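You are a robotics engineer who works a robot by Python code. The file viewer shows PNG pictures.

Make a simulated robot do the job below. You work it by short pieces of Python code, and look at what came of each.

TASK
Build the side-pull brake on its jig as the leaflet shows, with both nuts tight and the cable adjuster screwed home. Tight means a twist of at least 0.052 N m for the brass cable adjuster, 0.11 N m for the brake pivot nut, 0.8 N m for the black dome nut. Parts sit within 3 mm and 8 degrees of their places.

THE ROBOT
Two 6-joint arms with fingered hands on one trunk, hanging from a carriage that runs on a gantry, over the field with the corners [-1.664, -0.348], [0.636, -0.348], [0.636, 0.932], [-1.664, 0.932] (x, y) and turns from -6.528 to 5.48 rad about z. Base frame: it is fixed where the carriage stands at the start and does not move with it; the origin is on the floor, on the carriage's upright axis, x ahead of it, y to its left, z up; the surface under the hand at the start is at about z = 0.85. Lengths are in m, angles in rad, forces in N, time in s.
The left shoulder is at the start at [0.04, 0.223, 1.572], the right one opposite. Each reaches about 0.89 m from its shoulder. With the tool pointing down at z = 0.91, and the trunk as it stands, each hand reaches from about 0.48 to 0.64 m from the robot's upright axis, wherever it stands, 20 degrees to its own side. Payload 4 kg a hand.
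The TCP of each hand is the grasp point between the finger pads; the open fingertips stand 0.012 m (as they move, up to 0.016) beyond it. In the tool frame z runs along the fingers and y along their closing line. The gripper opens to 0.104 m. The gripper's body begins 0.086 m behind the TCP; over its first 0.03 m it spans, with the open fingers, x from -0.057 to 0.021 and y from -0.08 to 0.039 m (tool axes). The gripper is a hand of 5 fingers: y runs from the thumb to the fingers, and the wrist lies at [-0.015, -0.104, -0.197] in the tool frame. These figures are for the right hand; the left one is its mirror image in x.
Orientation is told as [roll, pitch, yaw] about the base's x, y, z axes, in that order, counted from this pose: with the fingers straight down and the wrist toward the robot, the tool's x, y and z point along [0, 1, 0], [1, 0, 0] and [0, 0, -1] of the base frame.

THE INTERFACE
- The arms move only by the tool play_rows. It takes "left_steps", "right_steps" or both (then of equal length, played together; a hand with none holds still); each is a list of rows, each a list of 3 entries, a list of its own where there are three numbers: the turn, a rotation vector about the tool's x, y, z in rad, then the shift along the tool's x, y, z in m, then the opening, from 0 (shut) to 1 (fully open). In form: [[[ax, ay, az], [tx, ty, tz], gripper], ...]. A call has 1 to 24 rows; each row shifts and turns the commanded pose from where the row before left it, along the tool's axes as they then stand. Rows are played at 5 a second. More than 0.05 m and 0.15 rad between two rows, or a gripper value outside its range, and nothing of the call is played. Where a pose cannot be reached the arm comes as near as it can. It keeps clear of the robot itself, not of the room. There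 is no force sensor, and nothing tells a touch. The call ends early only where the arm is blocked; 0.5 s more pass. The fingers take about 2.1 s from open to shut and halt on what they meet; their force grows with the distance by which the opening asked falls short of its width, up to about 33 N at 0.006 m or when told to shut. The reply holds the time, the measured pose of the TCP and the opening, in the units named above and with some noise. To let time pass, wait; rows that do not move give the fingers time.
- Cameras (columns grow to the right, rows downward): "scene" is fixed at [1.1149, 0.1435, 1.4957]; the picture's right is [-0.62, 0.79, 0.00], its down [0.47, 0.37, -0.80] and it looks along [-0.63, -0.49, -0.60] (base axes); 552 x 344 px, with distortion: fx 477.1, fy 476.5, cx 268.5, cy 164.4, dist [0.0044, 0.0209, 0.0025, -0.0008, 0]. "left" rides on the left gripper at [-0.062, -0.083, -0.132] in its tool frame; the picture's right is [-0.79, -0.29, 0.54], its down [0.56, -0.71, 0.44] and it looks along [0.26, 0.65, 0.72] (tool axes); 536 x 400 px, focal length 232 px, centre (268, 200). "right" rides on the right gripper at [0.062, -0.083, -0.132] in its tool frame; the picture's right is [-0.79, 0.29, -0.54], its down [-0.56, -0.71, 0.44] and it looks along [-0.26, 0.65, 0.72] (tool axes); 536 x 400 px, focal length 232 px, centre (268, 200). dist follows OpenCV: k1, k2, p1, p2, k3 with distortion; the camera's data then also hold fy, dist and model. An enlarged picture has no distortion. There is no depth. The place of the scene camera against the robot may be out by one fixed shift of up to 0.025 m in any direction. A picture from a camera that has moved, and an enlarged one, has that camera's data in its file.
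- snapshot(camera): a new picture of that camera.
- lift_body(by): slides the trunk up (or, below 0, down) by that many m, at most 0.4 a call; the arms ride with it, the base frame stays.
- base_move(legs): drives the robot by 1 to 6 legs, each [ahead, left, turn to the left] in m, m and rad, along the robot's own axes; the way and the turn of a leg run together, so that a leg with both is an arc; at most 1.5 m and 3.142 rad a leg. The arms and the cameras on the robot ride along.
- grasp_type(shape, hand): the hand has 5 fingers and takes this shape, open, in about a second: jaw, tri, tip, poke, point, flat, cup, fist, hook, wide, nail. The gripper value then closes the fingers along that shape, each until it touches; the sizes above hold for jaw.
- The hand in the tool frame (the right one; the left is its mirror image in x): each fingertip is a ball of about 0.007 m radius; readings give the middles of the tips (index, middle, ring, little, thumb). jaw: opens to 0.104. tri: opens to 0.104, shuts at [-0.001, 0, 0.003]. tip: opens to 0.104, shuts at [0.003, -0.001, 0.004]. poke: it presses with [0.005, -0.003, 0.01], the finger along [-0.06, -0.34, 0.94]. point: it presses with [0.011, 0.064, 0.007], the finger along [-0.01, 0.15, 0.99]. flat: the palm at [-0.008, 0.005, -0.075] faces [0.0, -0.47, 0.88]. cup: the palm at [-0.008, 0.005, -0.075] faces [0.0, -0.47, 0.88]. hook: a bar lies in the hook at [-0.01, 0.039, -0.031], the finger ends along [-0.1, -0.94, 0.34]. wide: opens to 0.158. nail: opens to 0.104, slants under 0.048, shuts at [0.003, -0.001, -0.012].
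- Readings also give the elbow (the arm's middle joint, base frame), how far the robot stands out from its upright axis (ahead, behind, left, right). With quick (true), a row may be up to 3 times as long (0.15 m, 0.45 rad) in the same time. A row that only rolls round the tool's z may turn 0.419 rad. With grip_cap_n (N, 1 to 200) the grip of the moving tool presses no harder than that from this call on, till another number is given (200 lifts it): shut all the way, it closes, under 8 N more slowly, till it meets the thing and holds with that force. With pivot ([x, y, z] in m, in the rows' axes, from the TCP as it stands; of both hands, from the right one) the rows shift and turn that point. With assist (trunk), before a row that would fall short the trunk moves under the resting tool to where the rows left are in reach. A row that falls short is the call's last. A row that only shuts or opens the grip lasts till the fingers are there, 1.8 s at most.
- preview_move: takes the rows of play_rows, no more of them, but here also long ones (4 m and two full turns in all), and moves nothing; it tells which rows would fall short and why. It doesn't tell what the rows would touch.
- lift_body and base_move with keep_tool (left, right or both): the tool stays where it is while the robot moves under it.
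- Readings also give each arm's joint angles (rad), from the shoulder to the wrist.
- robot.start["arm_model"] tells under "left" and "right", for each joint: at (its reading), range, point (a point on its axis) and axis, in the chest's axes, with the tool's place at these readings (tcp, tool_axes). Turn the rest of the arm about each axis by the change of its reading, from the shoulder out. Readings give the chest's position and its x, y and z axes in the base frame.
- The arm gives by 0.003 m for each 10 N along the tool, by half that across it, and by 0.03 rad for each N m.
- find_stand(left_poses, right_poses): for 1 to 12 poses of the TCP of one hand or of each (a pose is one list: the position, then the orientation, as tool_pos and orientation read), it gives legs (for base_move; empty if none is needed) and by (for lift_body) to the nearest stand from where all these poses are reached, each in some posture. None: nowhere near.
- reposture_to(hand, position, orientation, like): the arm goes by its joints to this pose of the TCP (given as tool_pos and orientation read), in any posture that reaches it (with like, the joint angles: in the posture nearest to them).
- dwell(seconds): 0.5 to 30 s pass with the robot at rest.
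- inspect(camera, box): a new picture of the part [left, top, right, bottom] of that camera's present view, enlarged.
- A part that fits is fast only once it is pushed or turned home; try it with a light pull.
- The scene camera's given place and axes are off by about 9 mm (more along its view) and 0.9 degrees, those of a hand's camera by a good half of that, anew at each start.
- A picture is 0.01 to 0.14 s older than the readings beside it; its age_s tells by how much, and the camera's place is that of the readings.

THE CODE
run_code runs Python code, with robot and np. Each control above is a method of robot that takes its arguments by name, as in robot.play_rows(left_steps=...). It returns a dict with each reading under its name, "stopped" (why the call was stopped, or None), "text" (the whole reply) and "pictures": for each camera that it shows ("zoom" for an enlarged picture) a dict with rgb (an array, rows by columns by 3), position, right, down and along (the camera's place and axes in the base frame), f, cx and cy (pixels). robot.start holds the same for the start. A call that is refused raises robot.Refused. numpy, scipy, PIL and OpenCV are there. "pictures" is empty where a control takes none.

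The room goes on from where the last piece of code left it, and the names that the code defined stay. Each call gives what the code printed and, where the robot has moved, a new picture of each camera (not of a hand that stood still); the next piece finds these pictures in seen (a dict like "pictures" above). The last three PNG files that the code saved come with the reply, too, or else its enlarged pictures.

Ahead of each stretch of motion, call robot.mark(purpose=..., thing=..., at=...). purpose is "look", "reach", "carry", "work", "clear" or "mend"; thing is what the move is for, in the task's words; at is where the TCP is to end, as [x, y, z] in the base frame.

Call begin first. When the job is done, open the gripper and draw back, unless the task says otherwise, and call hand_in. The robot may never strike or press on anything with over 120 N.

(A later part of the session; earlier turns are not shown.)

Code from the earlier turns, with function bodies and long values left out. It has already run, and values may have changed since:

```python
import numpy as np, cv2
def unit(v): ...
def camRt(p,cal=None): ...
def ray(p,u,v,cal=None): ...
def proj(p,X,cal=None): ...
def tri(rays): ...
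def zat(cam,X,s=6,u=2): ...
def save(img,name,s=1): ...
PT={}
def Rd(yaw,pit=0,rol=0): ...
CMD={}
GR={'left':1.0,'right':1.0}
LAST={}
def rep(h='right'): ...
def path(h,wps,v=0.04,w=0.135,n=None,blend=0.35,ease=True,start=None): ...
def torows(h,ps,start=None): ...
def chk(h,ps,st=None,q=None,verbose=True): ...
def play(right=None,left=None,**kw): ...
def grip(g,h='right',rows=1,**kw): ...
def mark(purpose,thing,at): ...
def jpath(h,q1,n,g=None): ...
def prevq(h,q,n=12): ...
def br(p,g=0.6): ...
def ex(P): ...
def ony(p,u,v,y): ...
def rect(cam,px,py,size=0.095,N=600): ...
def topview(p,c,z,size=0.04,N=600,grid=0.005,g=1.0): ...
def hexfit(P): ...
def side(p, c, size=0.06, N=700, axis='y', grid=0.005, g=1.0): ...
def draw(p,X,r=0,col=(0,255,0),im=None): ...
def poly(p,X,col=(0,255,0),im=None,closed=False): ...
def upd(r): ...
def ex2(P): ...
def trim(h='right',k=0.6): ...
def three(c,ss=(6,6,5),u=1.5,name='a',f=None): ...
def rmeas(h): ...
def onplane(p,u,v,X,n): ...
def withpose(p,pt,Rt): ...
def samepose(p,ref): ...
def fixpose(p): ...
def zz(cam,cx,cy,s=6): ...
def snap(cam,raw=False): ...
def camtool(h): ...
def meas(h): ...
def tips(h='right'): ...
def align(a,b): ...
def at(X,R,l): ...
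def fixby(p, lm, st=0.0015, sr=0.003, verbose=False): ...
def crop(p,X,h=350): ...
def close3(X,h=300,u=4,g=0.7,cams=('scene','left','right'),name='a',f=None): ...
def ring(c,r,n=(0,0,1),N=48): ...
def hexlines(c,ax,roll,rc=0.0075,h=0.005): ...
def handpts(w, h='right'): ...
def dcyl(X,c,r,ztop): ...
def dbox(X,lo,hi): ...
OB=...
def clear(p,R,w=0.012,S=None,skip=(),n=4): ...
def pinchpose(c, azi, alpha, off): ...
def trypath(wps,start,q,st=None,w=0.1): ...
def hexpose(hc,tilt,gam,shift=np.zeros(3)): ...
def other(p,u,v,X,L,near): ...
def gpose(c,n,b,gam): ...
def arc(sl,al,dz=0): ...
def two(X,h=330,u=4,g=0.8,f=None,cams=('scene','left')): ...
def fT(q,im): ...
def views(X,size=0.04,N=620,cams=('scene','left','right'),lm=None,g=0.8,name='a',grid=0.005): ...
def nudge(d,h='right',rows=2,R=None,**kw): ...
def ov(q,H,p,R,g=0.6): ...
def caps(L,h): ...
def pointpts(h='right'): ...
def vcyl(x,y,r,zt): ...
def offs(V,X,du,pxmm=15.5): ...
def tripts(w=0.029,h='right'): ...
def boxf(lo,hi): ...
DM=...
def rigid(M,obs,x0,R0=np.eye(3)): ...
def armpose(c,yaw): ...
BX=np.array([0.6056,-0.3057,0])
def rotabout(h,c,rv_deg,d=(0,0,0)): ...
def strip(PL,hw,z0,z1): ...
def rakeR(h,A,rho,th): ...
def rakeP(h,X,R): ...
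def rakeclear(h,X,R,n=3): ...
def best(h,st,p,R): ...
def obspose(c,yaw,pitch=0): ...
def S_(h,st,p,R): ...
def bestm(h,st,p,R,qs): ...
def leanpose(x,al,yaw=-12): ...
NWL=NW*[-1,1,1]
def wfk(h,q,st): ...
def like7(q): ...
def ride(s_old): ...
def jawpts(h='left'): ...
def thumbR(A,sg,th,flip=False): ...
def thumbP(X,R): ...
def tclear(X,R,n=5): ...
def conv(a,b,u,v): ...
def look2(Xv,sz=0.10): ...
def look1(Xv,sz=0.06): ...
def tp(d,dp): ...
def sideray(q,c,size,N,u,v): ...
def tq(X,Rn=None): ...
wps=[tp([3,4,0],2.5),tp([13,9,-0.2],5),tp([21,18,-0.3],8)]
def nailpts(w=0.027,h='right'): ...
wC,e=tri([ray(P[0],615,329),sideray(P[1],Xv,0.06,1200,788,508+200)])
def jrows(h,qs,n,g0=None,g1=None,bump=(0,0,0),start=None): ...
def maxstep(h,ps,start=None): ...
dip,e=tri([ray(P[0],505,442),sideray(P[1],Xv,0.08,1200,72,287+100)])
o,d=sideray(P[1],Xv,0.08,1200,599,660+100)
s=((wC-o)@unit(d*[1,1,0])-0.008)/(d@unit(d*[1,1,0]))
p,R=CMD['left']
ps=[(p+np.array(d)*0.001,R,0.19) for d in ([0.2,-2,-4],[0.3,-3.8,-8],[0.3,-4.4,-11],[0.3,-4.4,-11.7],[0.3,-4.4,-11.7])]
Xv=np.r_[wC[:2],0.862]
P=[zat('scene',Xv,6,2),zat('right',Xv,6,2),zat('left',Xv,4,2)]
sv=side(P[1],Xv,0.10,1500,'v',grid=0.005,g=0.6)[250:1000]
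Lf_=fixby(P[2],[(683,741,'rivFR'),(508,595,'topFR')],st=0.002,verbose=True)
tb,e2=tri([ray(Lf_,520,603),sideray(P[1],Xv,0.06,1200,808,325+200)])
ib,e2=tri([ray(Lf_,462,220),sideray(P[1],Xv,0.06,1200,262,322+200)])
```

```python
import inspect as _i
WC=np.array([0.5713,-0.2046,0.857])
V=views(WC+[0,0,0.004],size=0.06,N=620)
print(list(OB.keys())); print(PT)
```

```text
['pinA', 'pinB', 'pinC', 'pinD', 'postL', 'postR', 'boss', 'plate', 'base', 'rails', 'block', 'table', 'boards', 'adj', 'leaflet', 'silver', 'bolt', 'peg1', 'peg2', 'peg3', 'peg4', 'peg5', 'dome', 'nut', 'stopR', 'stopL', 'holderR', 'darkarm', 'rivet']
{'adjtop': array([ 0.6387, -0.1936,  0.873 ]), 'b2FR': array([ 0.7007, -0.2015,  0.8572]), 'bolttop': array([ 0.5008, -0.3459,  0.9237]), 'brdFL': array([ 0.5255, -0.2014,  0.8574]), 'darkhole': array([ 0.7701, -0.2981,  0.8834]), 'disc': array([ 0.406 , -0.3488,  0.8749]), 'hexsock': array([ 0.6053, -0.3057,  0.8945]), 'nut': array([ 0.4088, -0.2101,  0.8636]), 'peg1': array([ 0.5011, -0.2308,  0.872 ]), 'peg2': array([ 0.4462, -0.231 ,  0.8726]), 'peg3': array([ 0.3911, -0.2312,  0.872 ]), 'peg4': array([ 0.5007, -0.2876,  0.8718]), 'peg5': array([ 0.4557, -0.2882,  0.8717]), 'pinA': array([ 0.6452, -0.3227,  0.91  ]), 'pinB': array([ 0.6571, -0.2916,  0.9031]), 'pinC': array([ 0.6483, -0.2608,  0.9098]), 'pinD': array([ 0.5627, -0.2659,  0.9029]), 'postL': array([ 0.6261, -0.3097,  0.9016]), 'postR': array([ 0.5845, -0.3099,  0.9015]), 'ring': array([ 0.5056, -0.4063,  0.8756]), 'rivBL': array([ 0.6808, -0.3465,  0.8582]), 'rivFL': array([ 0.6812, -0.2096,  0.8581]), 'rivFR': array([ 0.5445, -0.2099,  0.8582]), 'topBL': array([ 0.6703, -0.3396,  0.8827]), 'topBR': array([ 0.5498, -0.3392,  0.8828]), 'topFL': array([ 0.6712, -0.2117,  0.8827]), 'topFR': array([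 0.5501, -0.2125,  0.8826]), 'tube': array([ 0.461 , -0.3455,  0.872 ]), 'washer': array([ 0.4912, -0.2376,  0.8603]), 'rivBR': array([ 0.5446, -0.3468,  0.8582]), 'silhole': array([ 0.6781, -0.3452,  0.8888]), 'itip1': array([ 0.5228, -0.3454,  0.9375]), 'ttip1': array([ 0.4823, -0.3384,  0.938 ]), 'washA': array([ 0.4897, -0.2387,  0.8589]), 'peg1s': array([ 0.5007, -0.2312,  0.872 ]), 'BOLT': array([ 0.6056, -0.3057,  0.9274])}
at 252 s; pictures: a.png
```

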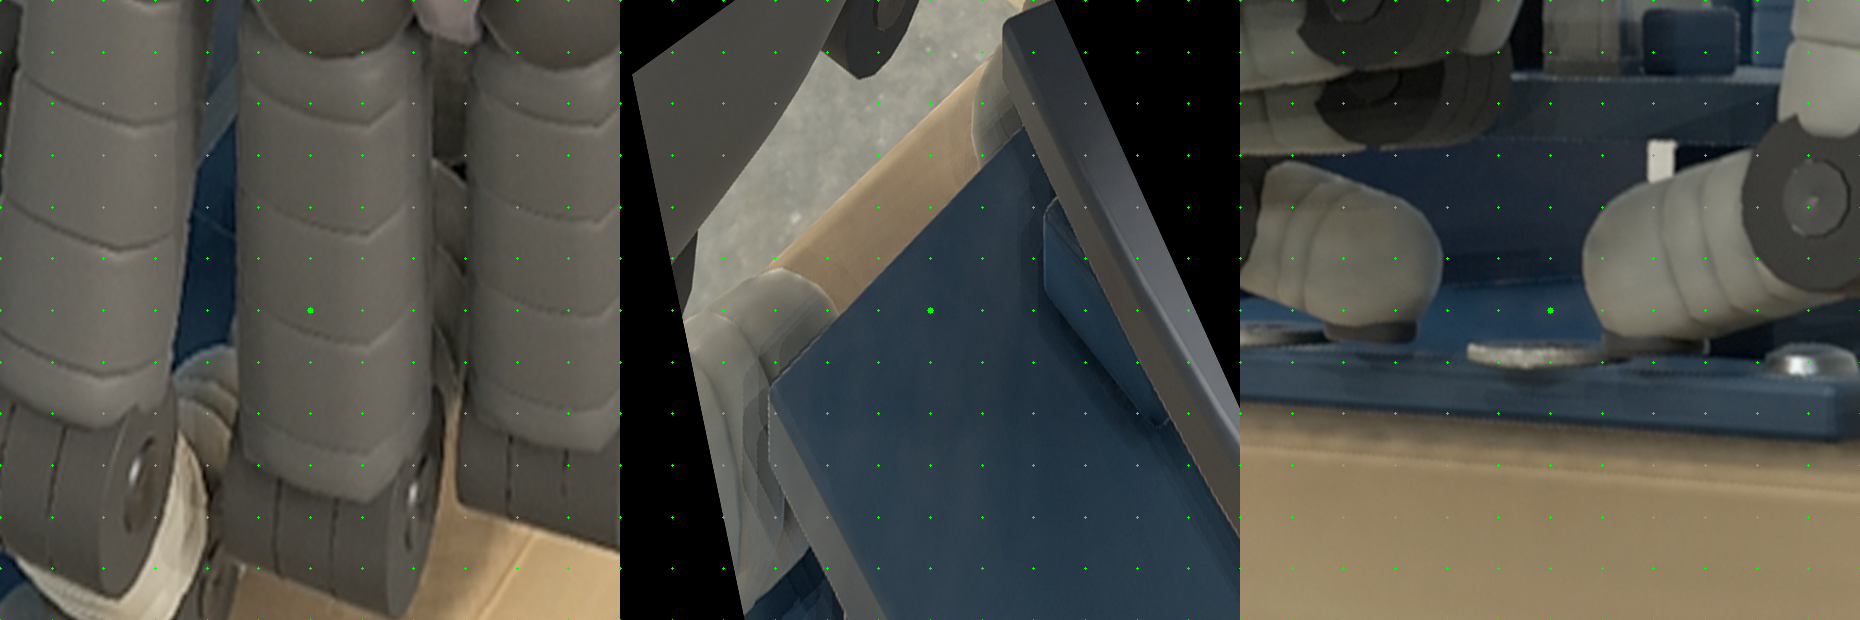

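```python
c=np.array([0.5733,-0.2013,0.858])
for dy in (0,2,4):
    p,R=rotabout('left',c,[0,0,dy],(-2,-2.8,-1.3))
    print(dy,clear(p+np.array([0,0,0.0]),R,S=nailpts(0.02,'left'),skip=('base','boards','table')))
print(clear(*CMD['left'],S=nailpts(0.02,'left'),skip=('base','boards','table')))
print(at(np.zeros(3),CMD['left'][1],-NWL)+CMD['left'][0], LAST.get('text','')[:1500])
```

```text
0 [(0.2, 'plate', 6), (0.3, 'rivet', 15), (1.9, 'rails', 14), (9.4, 'block', 10)]
2 [(0.3, 'rivet', 15), (1.2, 'rails', 14), (1.6, 'plate', 6), (10.8, 'block', 10)]
4 [(0.3, 'rivet', 15), (0.6, 'rails', 14), (2.8, 'plate', 5), (12.3, 'block', 10)]
[(2.3, 'rivet', 15), (2.9, 'plate', 5), (4.5, 'rails', 15), (12.4, 'block', 10)]
[ 0.5716 -0.204   0.8591] time_s: 252.4
left_tool_pos: [0.5722, -0.1998, 0.8533]
left_orientation: [-0.001, 0.0, 0.218]
left_width: 0.0203
left_shape: nail
left_fingertips: [[-0.0065, 0.0157, -0.0116], [0.0103, -0.0024, -0.0474], [0.0258, -0.0077, -0.0551], [0.0415, -0.0101, -0.0605], [-0.0012, -0.0183, -0.0126]]
left_joint angles: [-0.012, 0.093, 0.0, 1.541, 2.635, 1.782, -1.208]
left_elbow: [0.5724, 0.0806, 1.1318]
right_tool_pos: [0.277, -0.0085, 0.8948]
right_orientation: [0.534, -1.049, -1.726]
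right_width: 0.0283
right_shape: tri
right_fingertips: [[0.0067, 0.0222, 0.0044], [-0.01, 0.0213, 0.0042], [-0.0254, -0.0067, -0.0562], [-0.0424, -0.0095, -0.0622], [0.0004, -0.0224, 0.0027]]
right_joint angles: [-0.555, -0.052, 0.0, 1.218, 2.59, -1.15, -2.588]
right_elbow: [0.1613, 0.3514, 1.1598]
left joints allow a turn about the tool's z of: [1.222, -0.524]
trunk travel left (down, up): [-0.645, 0.155]
robot x, y, heading: [0.3402, 0.1973, -1.772]
stands out: [0.459, 0.185, 0.368, 0.281]
chest position: [0.3406, 0.1969, 1.4724]
chest axes: [[-0.1988, -0.98, -0.0001], [0.98, -0.1988, 0.0], [0.0, -0.0001, 1.0]]
at 252 s; pictures: none, as the robot has not moved
```

```python
p,R=rotabout('left',c,[0,0,2],(-1.8,-2.6,-1.3))
mark('reach','washer',p)
play(left=[(p,R,GR['left'])]*2)
q=zat('right',WC,6,2); save(side(q,WC+[0,0,0.004],0.06,900,'v',g=0.8),'a')
save(snap('left')['rgb'],'b',2)
print(LAST['left_tool_pos'])
```

```text
left t=253.1 pos [ 0.5713 -0.2043  0.8515] rpy [ 0.1  0.  14.6] w 0.0204 err mm [ 0.5 -2.1 -0.8] deg [0.06 0.06 0.06] q [ 0.01  0.09  1.51  2.64  1.79 -1.18] zc 1.4724
[0.5716, -0.2038, 0.8512]
at 253 s; pictures: scene, left, a.png, b.png
```

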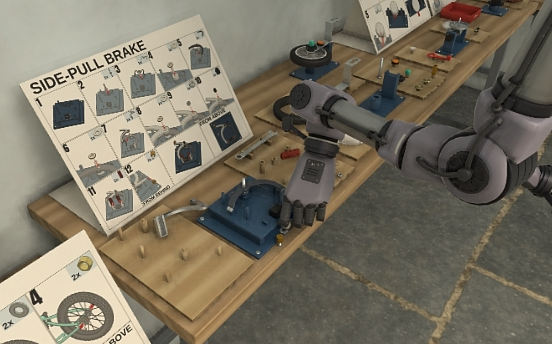

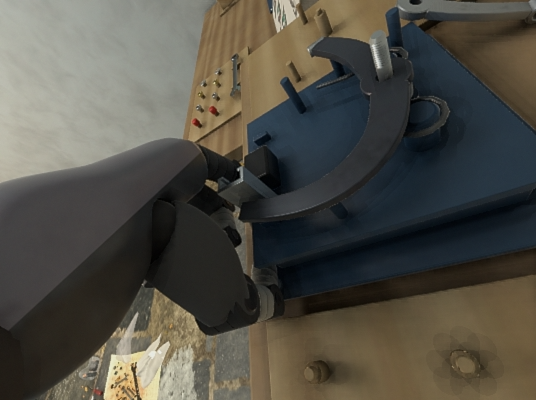

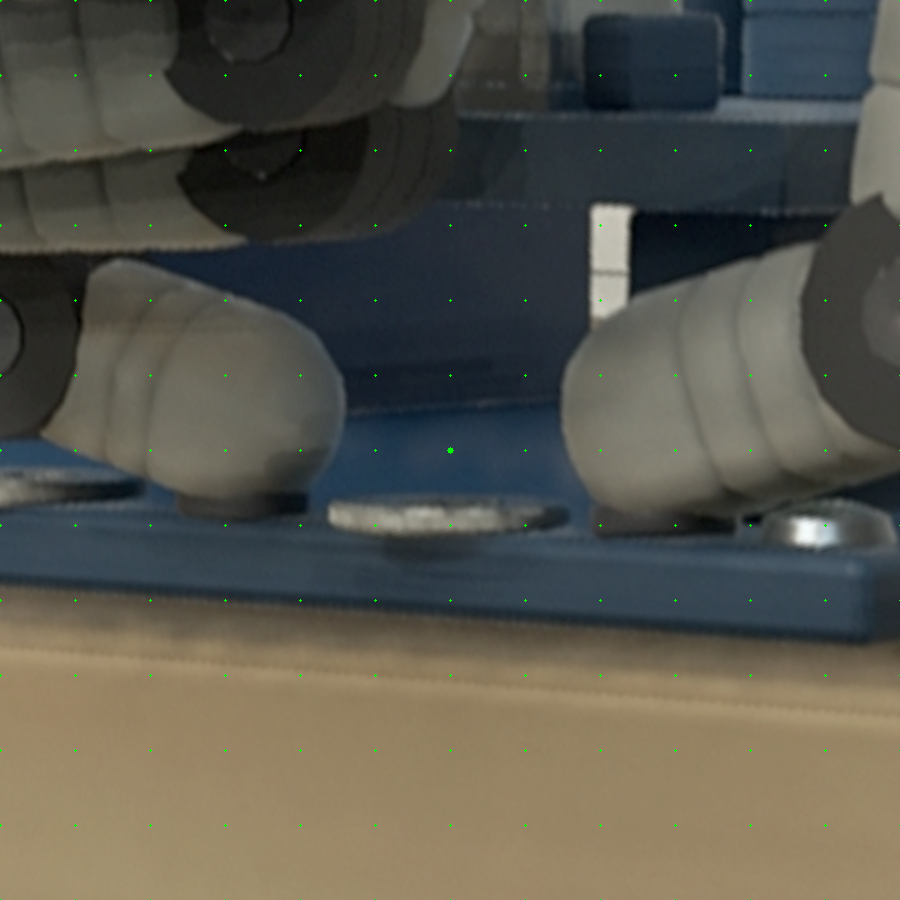

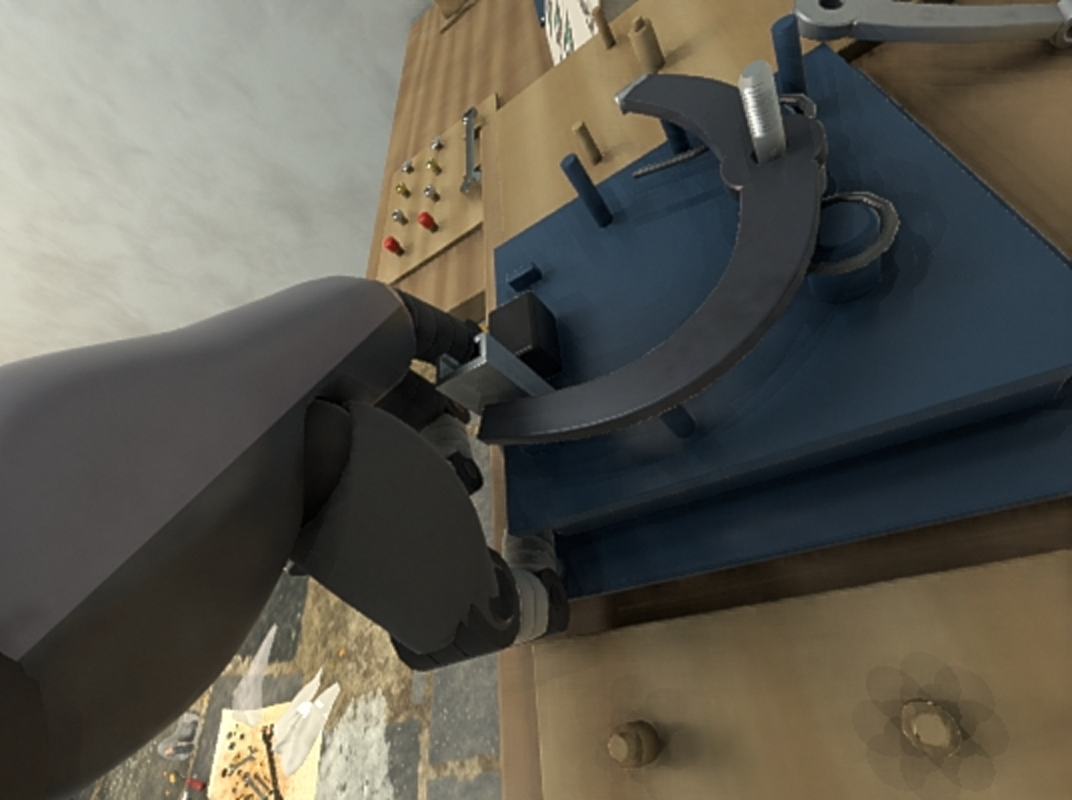

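```python
grip(0,'left',6,grip_cap_n=5)
q=zat('right',WC,6,2); save(side(q,WC+[0,0,0.004],0.06,900,'v',g=0.8),'a')
print(LAST['left_tool_pos'],LAST['left_width'],LAST['left_fingertips'])
```

```text
left t=254.9 pos [ 0.5716 -0.2042  0.8518] rpy [ 0.1  0.  14.6] w 0.0076 err mm [ 0.7 -1.9 -0.5] deg [0.07 0.05 0.05] q [ 0.01  0.09  1.51  2.64  1.79 -1.18] zc 1.4724
[0.5718, -0.2036, 0.8515] 0.0076 [[-0.0076, 0.0101, -0.011], [0.0099, -0.0027, -0.0546], [0.0259, -0.0075, -0.0632], [0.0422, -0.0093, -0.0675], [0.0, -0.0138, -0.0126]]
at 255 s; pictures: scene, left, a.png
```

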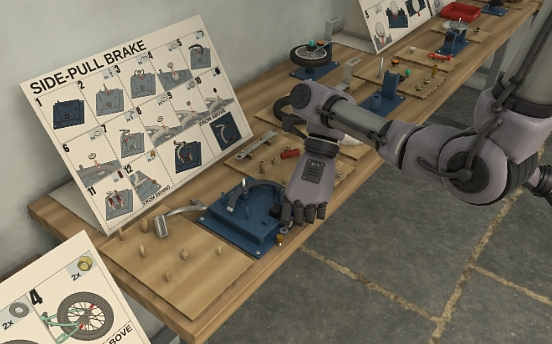

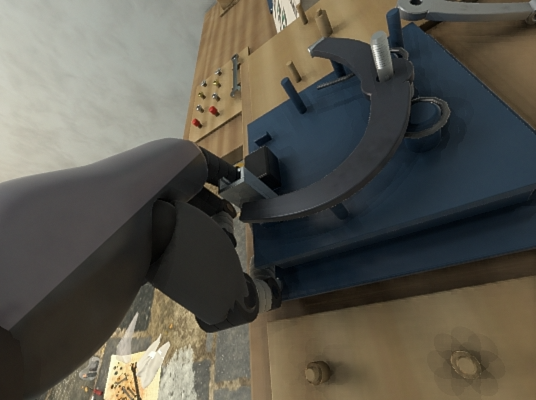

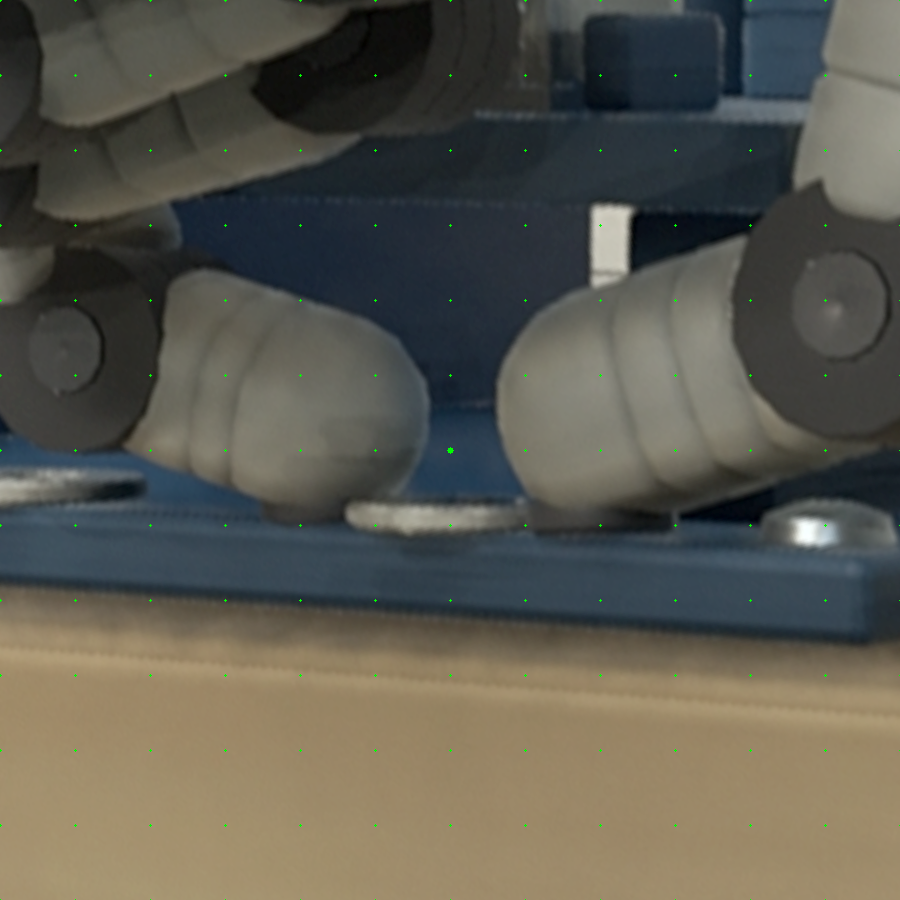

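```python
p0,R0=CMD['left']
mark('carry','washer',[0.606,-0.301,0.925])
play(left=[(p0+np.array(d)*0.001,R0,0) for d in [(0,0,2),(0,1.5,6),(0,3.5,13),(0,5,21),(0,6,29)]])
X=WC+[0,0.006,0.029]
V=views(X,size=0.04,cams=('scene','right'))
print(LAST['left_tool_pos'],LAST['left_width'],LAST['left_fingertips'])
```

```text
left t=256.3 pos [ 0.5712 -0.1985  0.8803] rpy [0.  0.1 7.3] w 0.0075 err mm [ 0.3 -2.3 -1. ] deg [-0.    0.09  7.29] q [-0.02  0.1   1.64  2.64  1.88 -1.22] zc 1.4724
[0.5714, -0.1988, 0.8803] 0.0075 [[-0.0076, 0.0101, -0.011], [0.0093, -0.0028, -0.0564], [0.027, -0.0052, -0.0636], [0.043, -0.0085, -0.0696], [0.0, -0.0138, -0.0126]]
at 256 s; pictures: scene, left, a.png
```

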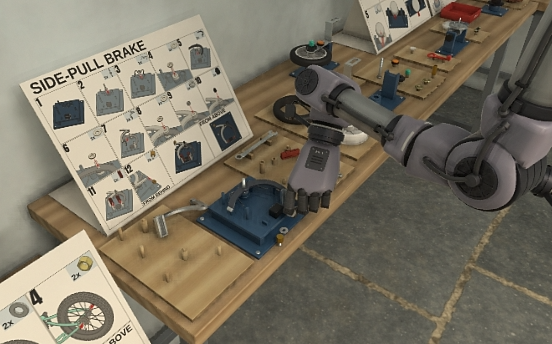

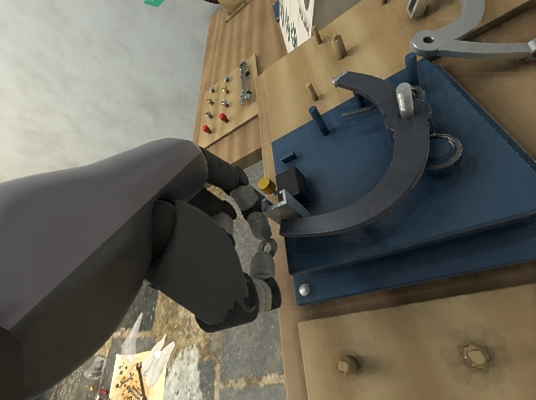

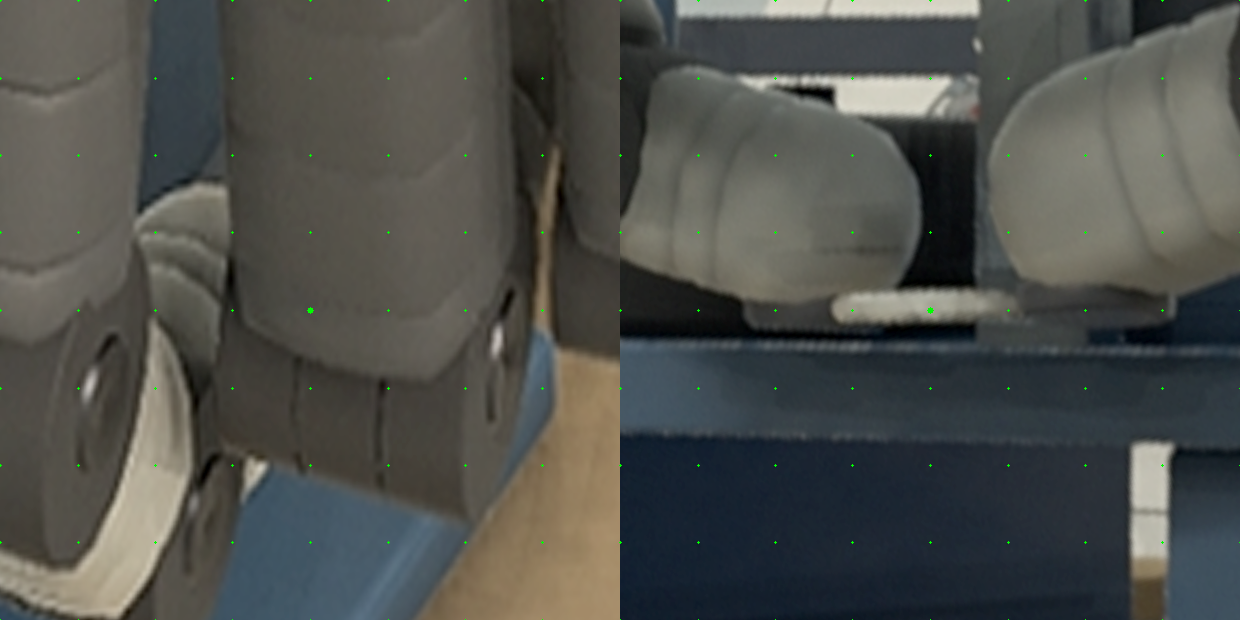

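```python
R0=np.array([[0,1,0],[1,0,0],[0,0,-1.]])
print(Rd(14.6).round(3),CMD['left'][1].round(3),meas('left'))
ql=zat('left',X,6,2)
save(topview(ql,X,X[2]+0.0007,0.04,700,g=0.7),'a')
print(camRt(ql)[1])
```

```text
[[-0.252  0.968  0.   ]
 [ 0.968  0.252  0.   ]
 [ 0.     0.    -1.   ]] [[-0.25   0.968  0.   ]
 [ 0.968  0.25   0.   ]
 [ 0.     0.    -1.   ]] (array([ 0.5712, -0.1985,  0.8803]), array([[-0.2511,  0.968 , -0.0015],
       [ 0.968 ,  0.2511, -0.    ],
       [ 0.0004, -0.0015, -1.    ]]))
[ 0.5077 -0.2795  1.0123]
at 256 s; pictures: a.png
```

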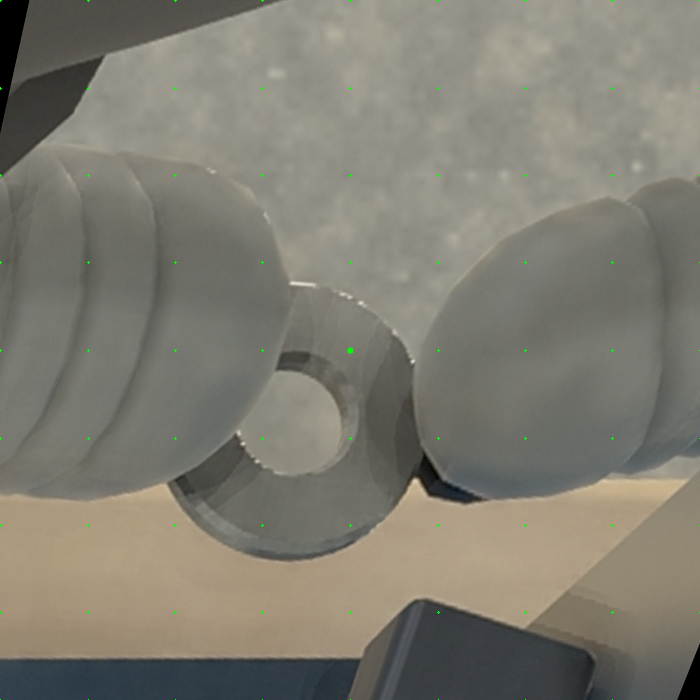

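```python
pc,Rc_=CMD['left']
WL=Rc_.T@(np.array([0.5698,-0.2008,0.8860])-np.array([0.5712,-0.1985,0.8803])); print(WL)
Rb=Rd(-3)
pb=at(np.r_[BX,0.9325],Rb,WL)
wps=[(pc+[0.002,0.001,0.030],Rd(11),0),(np.array([0.583,-0.218,0.931]),Rd(5),0),(np.array([0.600,-0.275,0.932]),Rd(-1),0),(pb,Rb,0)]
ps=path('left',wps,v=0.028)
chk('left',ps)
for p_,R_,g_ in ps: print(p_.round(3),clear(p_,R_,S=nailpts(0.008,'left'),n=2))
```

```text
[-0.0019 -0.0019 -0.0057]
Traceback (most recent call last):
  File "code193", line 5, in <module>
    pb=at(np.r_[BX,0.9325],Rb,WL)
  File "code49", line 32, in at
    def at(X,R,l): return np.asarray(X)-R@l
                          ~~~~~~~~~~~~~^~~~
ValueError: operands could not be broadcast together with shapes (4,) (3,)
at 256 s; pictures: none, as the robot has not moved
```

```python
print(BX)
B2=np.array([0.6056,-0.3057])
pb=at(np.r_[B2,0.9325],Rb,WL)
wps=[(pc+[0.002,0.001,0.030],Rd(11),0),(np.array([0.583,-0.218,0.931]),Rd(5),0),(np.array([0.600,-0.275,0.932]),Rd(-1),0),(pb,Rb,0)]
ps=path('left',wps,v=0.028)
chk('left',ps)
for p_,R_,g_ in ps: print(p_.round(3),clear(p_,R_,S=nailpts(0.008,'left'),n=2))
```

```text
[ 0.6056 -0.3057  0.    ]
left rows 7 maxerr 0.0000 margin 0.07 maxdq 0.10 min|q6| 1.78 qend [ 0.16  0.22  1.56  2.71  1.78 -1.54]
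[ 0.572 -0.196  0.895] [(13.9, 'darkarm', 14), (14.5, 'holderR', 0)]
[ 0.577 -0.204  0.919] [(9.4, 'holderR', 0), (18.7, 'darkarm', 14)]
[ 0.585 -0.225  0.931] [(15.1, 'holderR', 14), (27.4, 'darkarm', 14)]
[ 0.593 -0.251  0.932] [(20.6, 'holderR', 14), (29.3, 'darkarm', 14)]
[ 0.6   -0.277  0.931] [(18.7, 'bolt', 0), (29.8, 'darkarm', 14)]
[ 0.606 -0.296  0.928] [(8.1, 'bolt', 0), (24.5, 'darkarm', 0)]
[ 0.608 -0.304  0.927] [(6.4, 'bolt', 14), (23.1, 'darkarm', 0)]
at 256 s; pictures: none, as the robot has not moved
```

```python
mark('carry','washer',pb)
play(left=ps)
X=np.r_[B2,0.929]
V=views(X)
```

```text
left t=258.2 pos [ 0.6076 -0.3052  0.925 ] rpy [ 0.5 -0.1 -2.7] w 0.0078 err mm [ 0.  -1.2 -1.8] deg [ 0.48 -0.15  0.28] q [ 0.17  0.22  1.54  2.7   1.78 -1.55] zc 1.4724
at 258 s; pictures: scene, left, a.png
```

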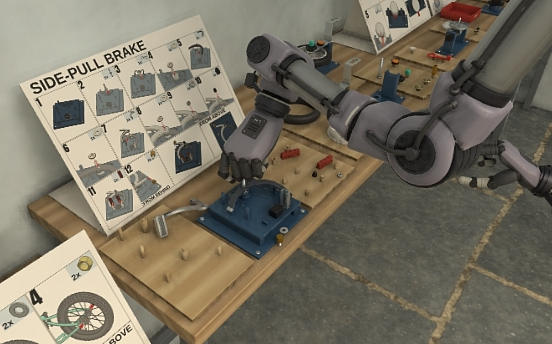

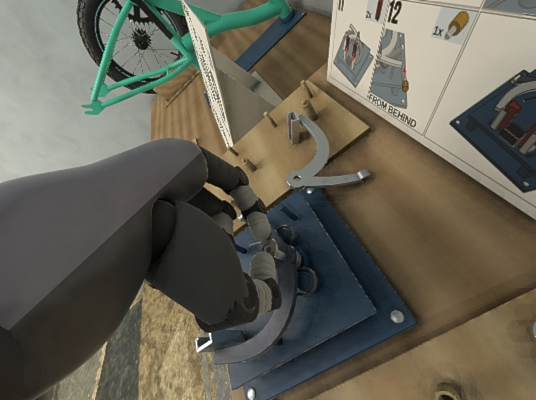

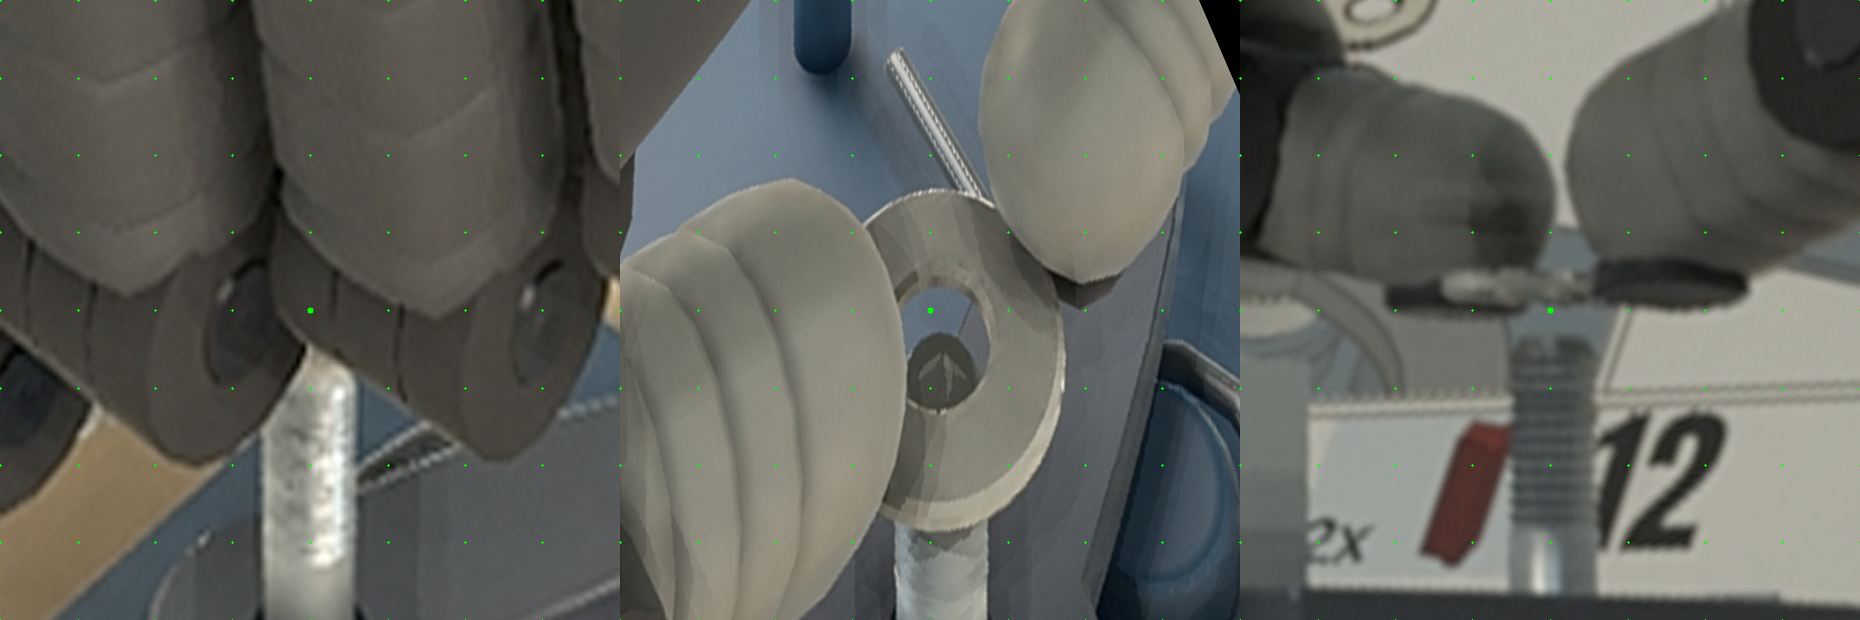

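```python
nudge([1.1,0.7,-1.0],'left')
V=views(X)
```

```text
left t=258.7 pos [ 0.6084 -0.3045  0.9239] rpy [ 0.4 -0.1 -2.8] w 0.0078 err mm [-0.3 -1.3 -1.9] deg [ 0.41 -0.11  0.22] q [ 0.16  0.22  1.54  2.71  1.77 -1.54] zc 1.4724
at 259 s; pictures: scene, a.png
```

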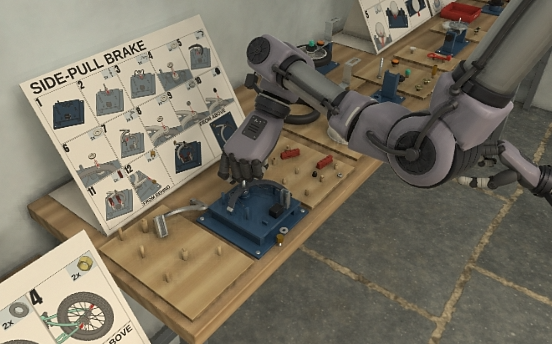

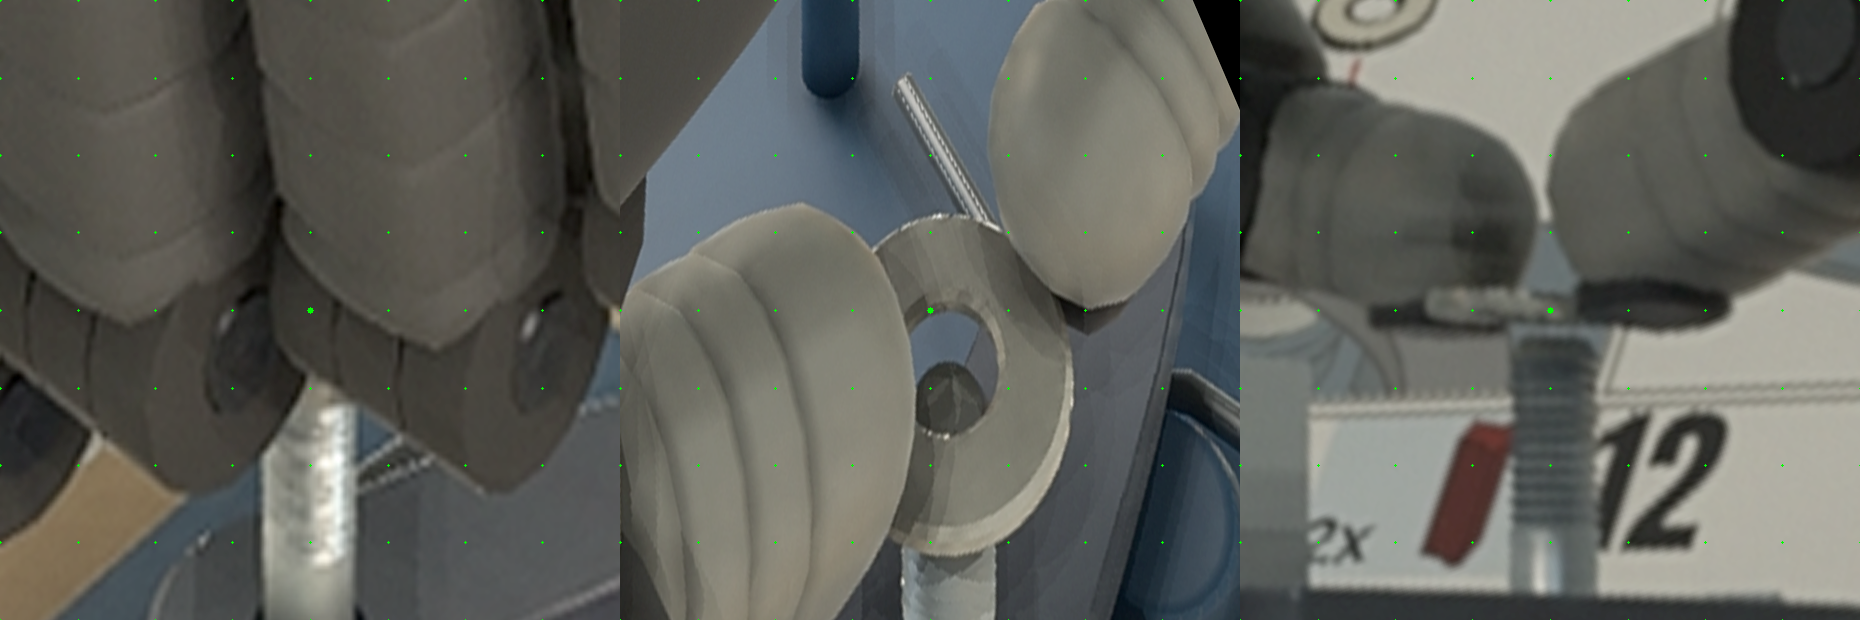

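```python
pc,Rc_=CMD['left']
play(left=[(pc+np.array([0,0,-d])*0.001,Rc_,0) for d in (2,4.5,8,12,15.5)])
V=views(X-[0,0,0.012])
print(LAST['left_width'])
```

```text
left t=260.0 pos [ 0.6089 -0.305   0.908 ] rpy [ 0.5 -0.1 -2.8] w 0.0078 err mm [ 0.2 -1.8 -2.3] deg [ 0.45 -0.07  0.22] q [ 0.17  0.22  1.49  2.7   1.73 -1.52] zc 1.4724
0.0078
at 260 s; pictures: scene, left, a.png
```

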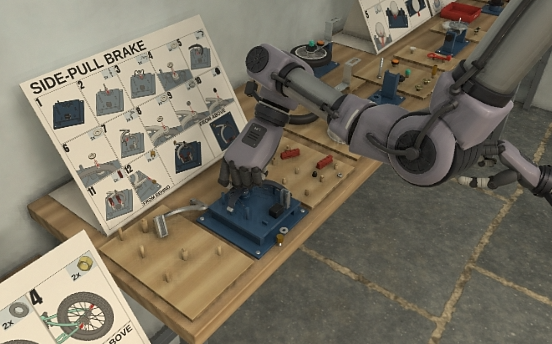

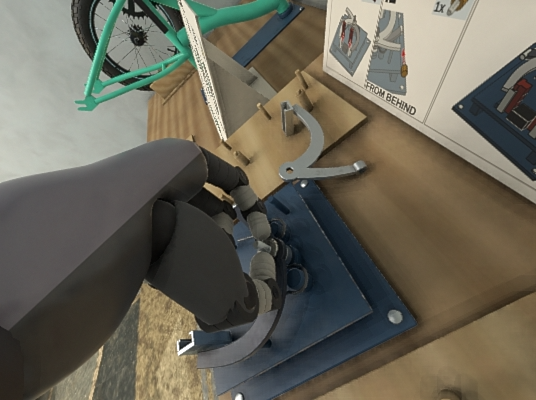

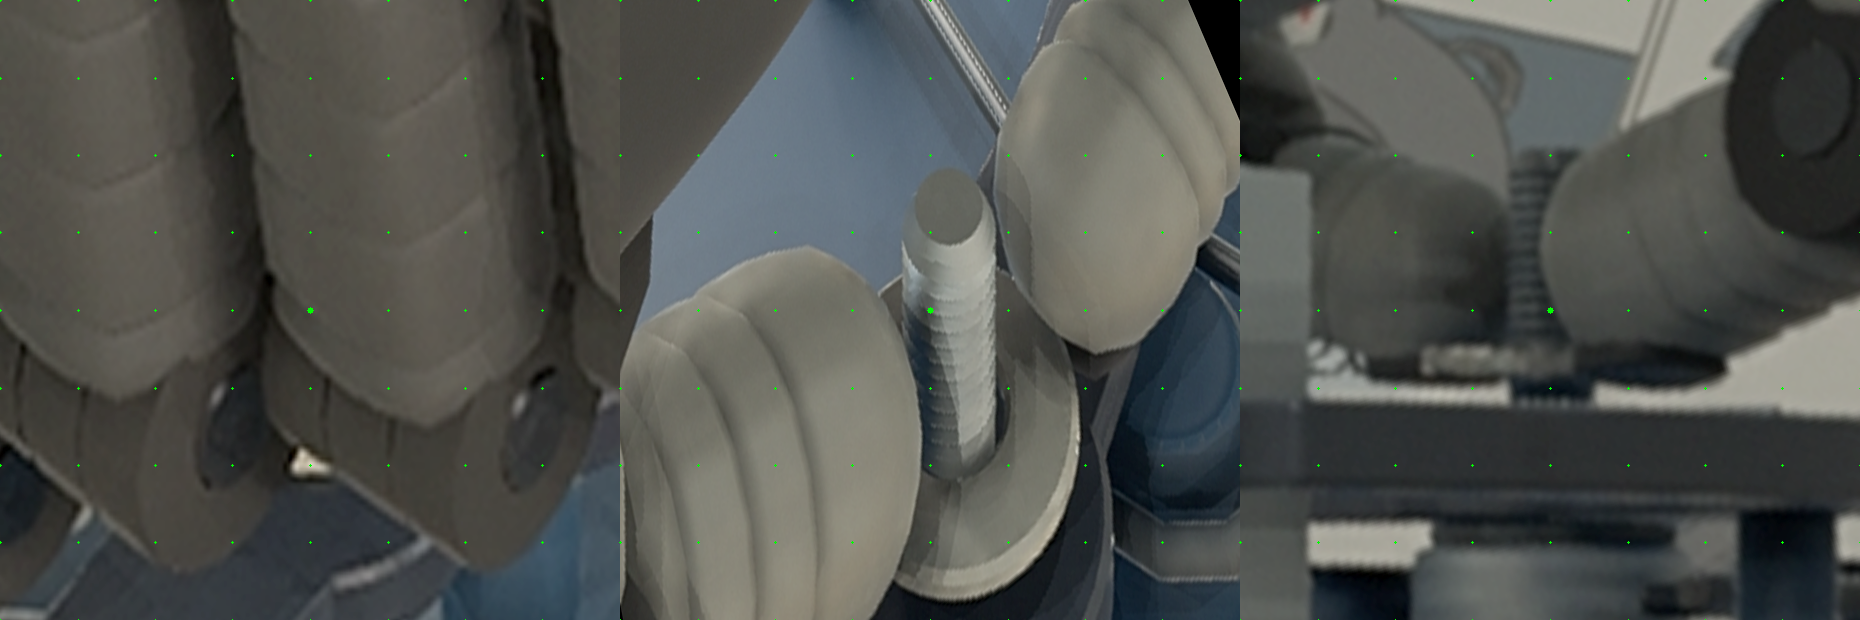

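```python
SC=np.array([0.70,-0.365,0.875])
SL=zat('left',SC,3.5,2); SS=zat('scene',SC,5,2)
save(br(SL,0.8),'a'); save(br(SS,0.8),'b')
print(SL['rgb'].shape,SS['rgb'].shape)
print(DM)
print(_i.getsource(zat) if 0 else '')
```

```text
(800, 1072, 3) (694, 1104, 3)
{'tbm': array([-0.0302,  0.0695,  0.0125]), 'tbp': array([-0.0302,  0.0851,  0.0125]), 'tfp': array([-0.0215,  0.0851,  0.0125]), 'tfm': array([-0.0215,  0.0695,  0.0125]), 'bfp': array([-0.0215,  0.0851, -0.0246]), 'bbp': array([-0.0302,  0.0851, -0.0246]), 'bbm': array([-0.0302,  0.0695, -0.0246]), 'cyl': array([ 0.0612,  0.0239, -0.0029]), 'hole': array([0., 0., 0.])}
at 260 s; pictures: a.png, b.png
```

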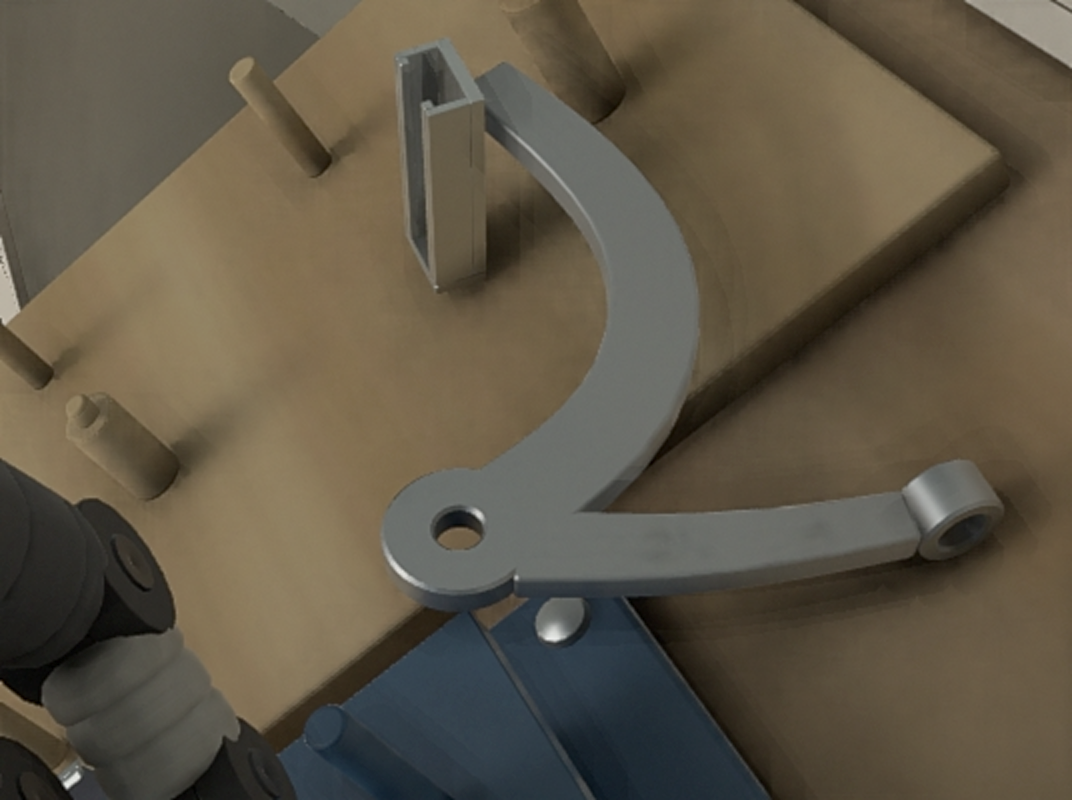

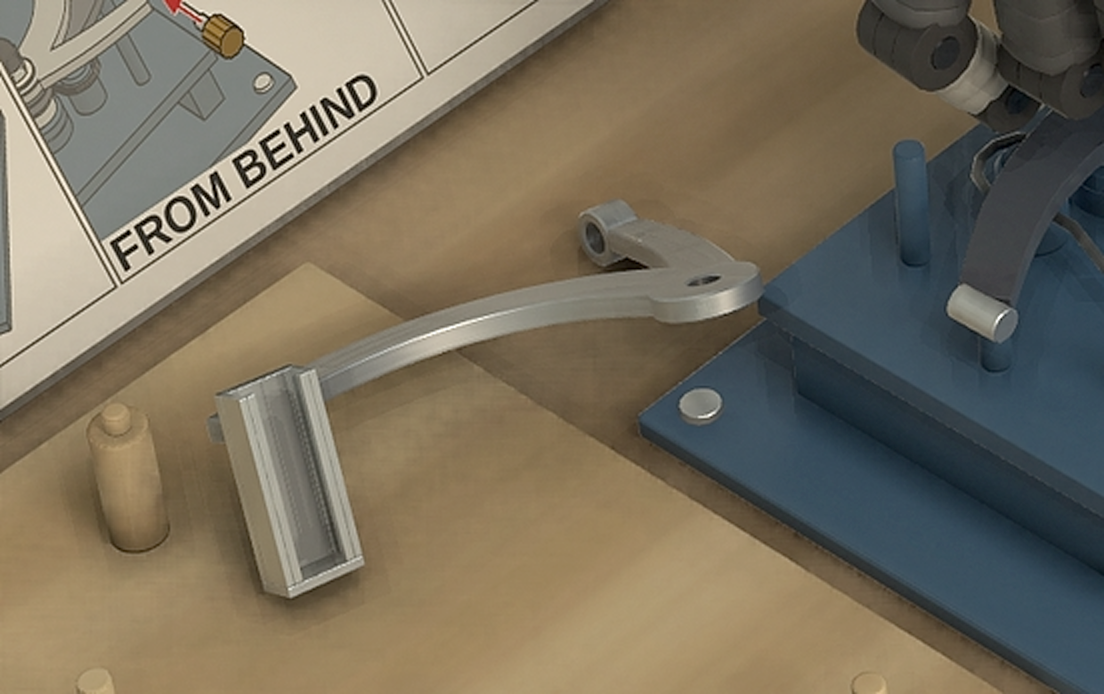

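```python
SL=fixby(SL,[(325,728,'pinA'),(560,616,'rivBL'),(473,612,'topBL')],verbose=True)
print(tri([ray(SL,458,526),ray(SS,703,281)]))
Hc=np.array([0.752,-0.367,0.88])
S6=zat('scene',Hc,6,3); save(br(crop(S6,Hc,300),0.8),'a',1.6)
S6c=crop(S6,Hc,300)
save(br(SL,0.8)[0:320,330:650],'b',3)
print(proj(SS,np.array([PT[k] for k in ('pinA','rivBL','topBL')])))
```

```text
fix [0.0019 0.0004 0.0005 0.001  0.0018 0.0015] [-0.1 -0.2  0.2  0.3 -0.2 -0.1]
(array([ 0.6789, -0.3449,  0.8882]), array([0., 0.]))
[[908.9236 147.9837]
 [702.4254 401.1652]
 [758.3398 290.9832]]
at 260 s; pictures: a.png, b.png
```

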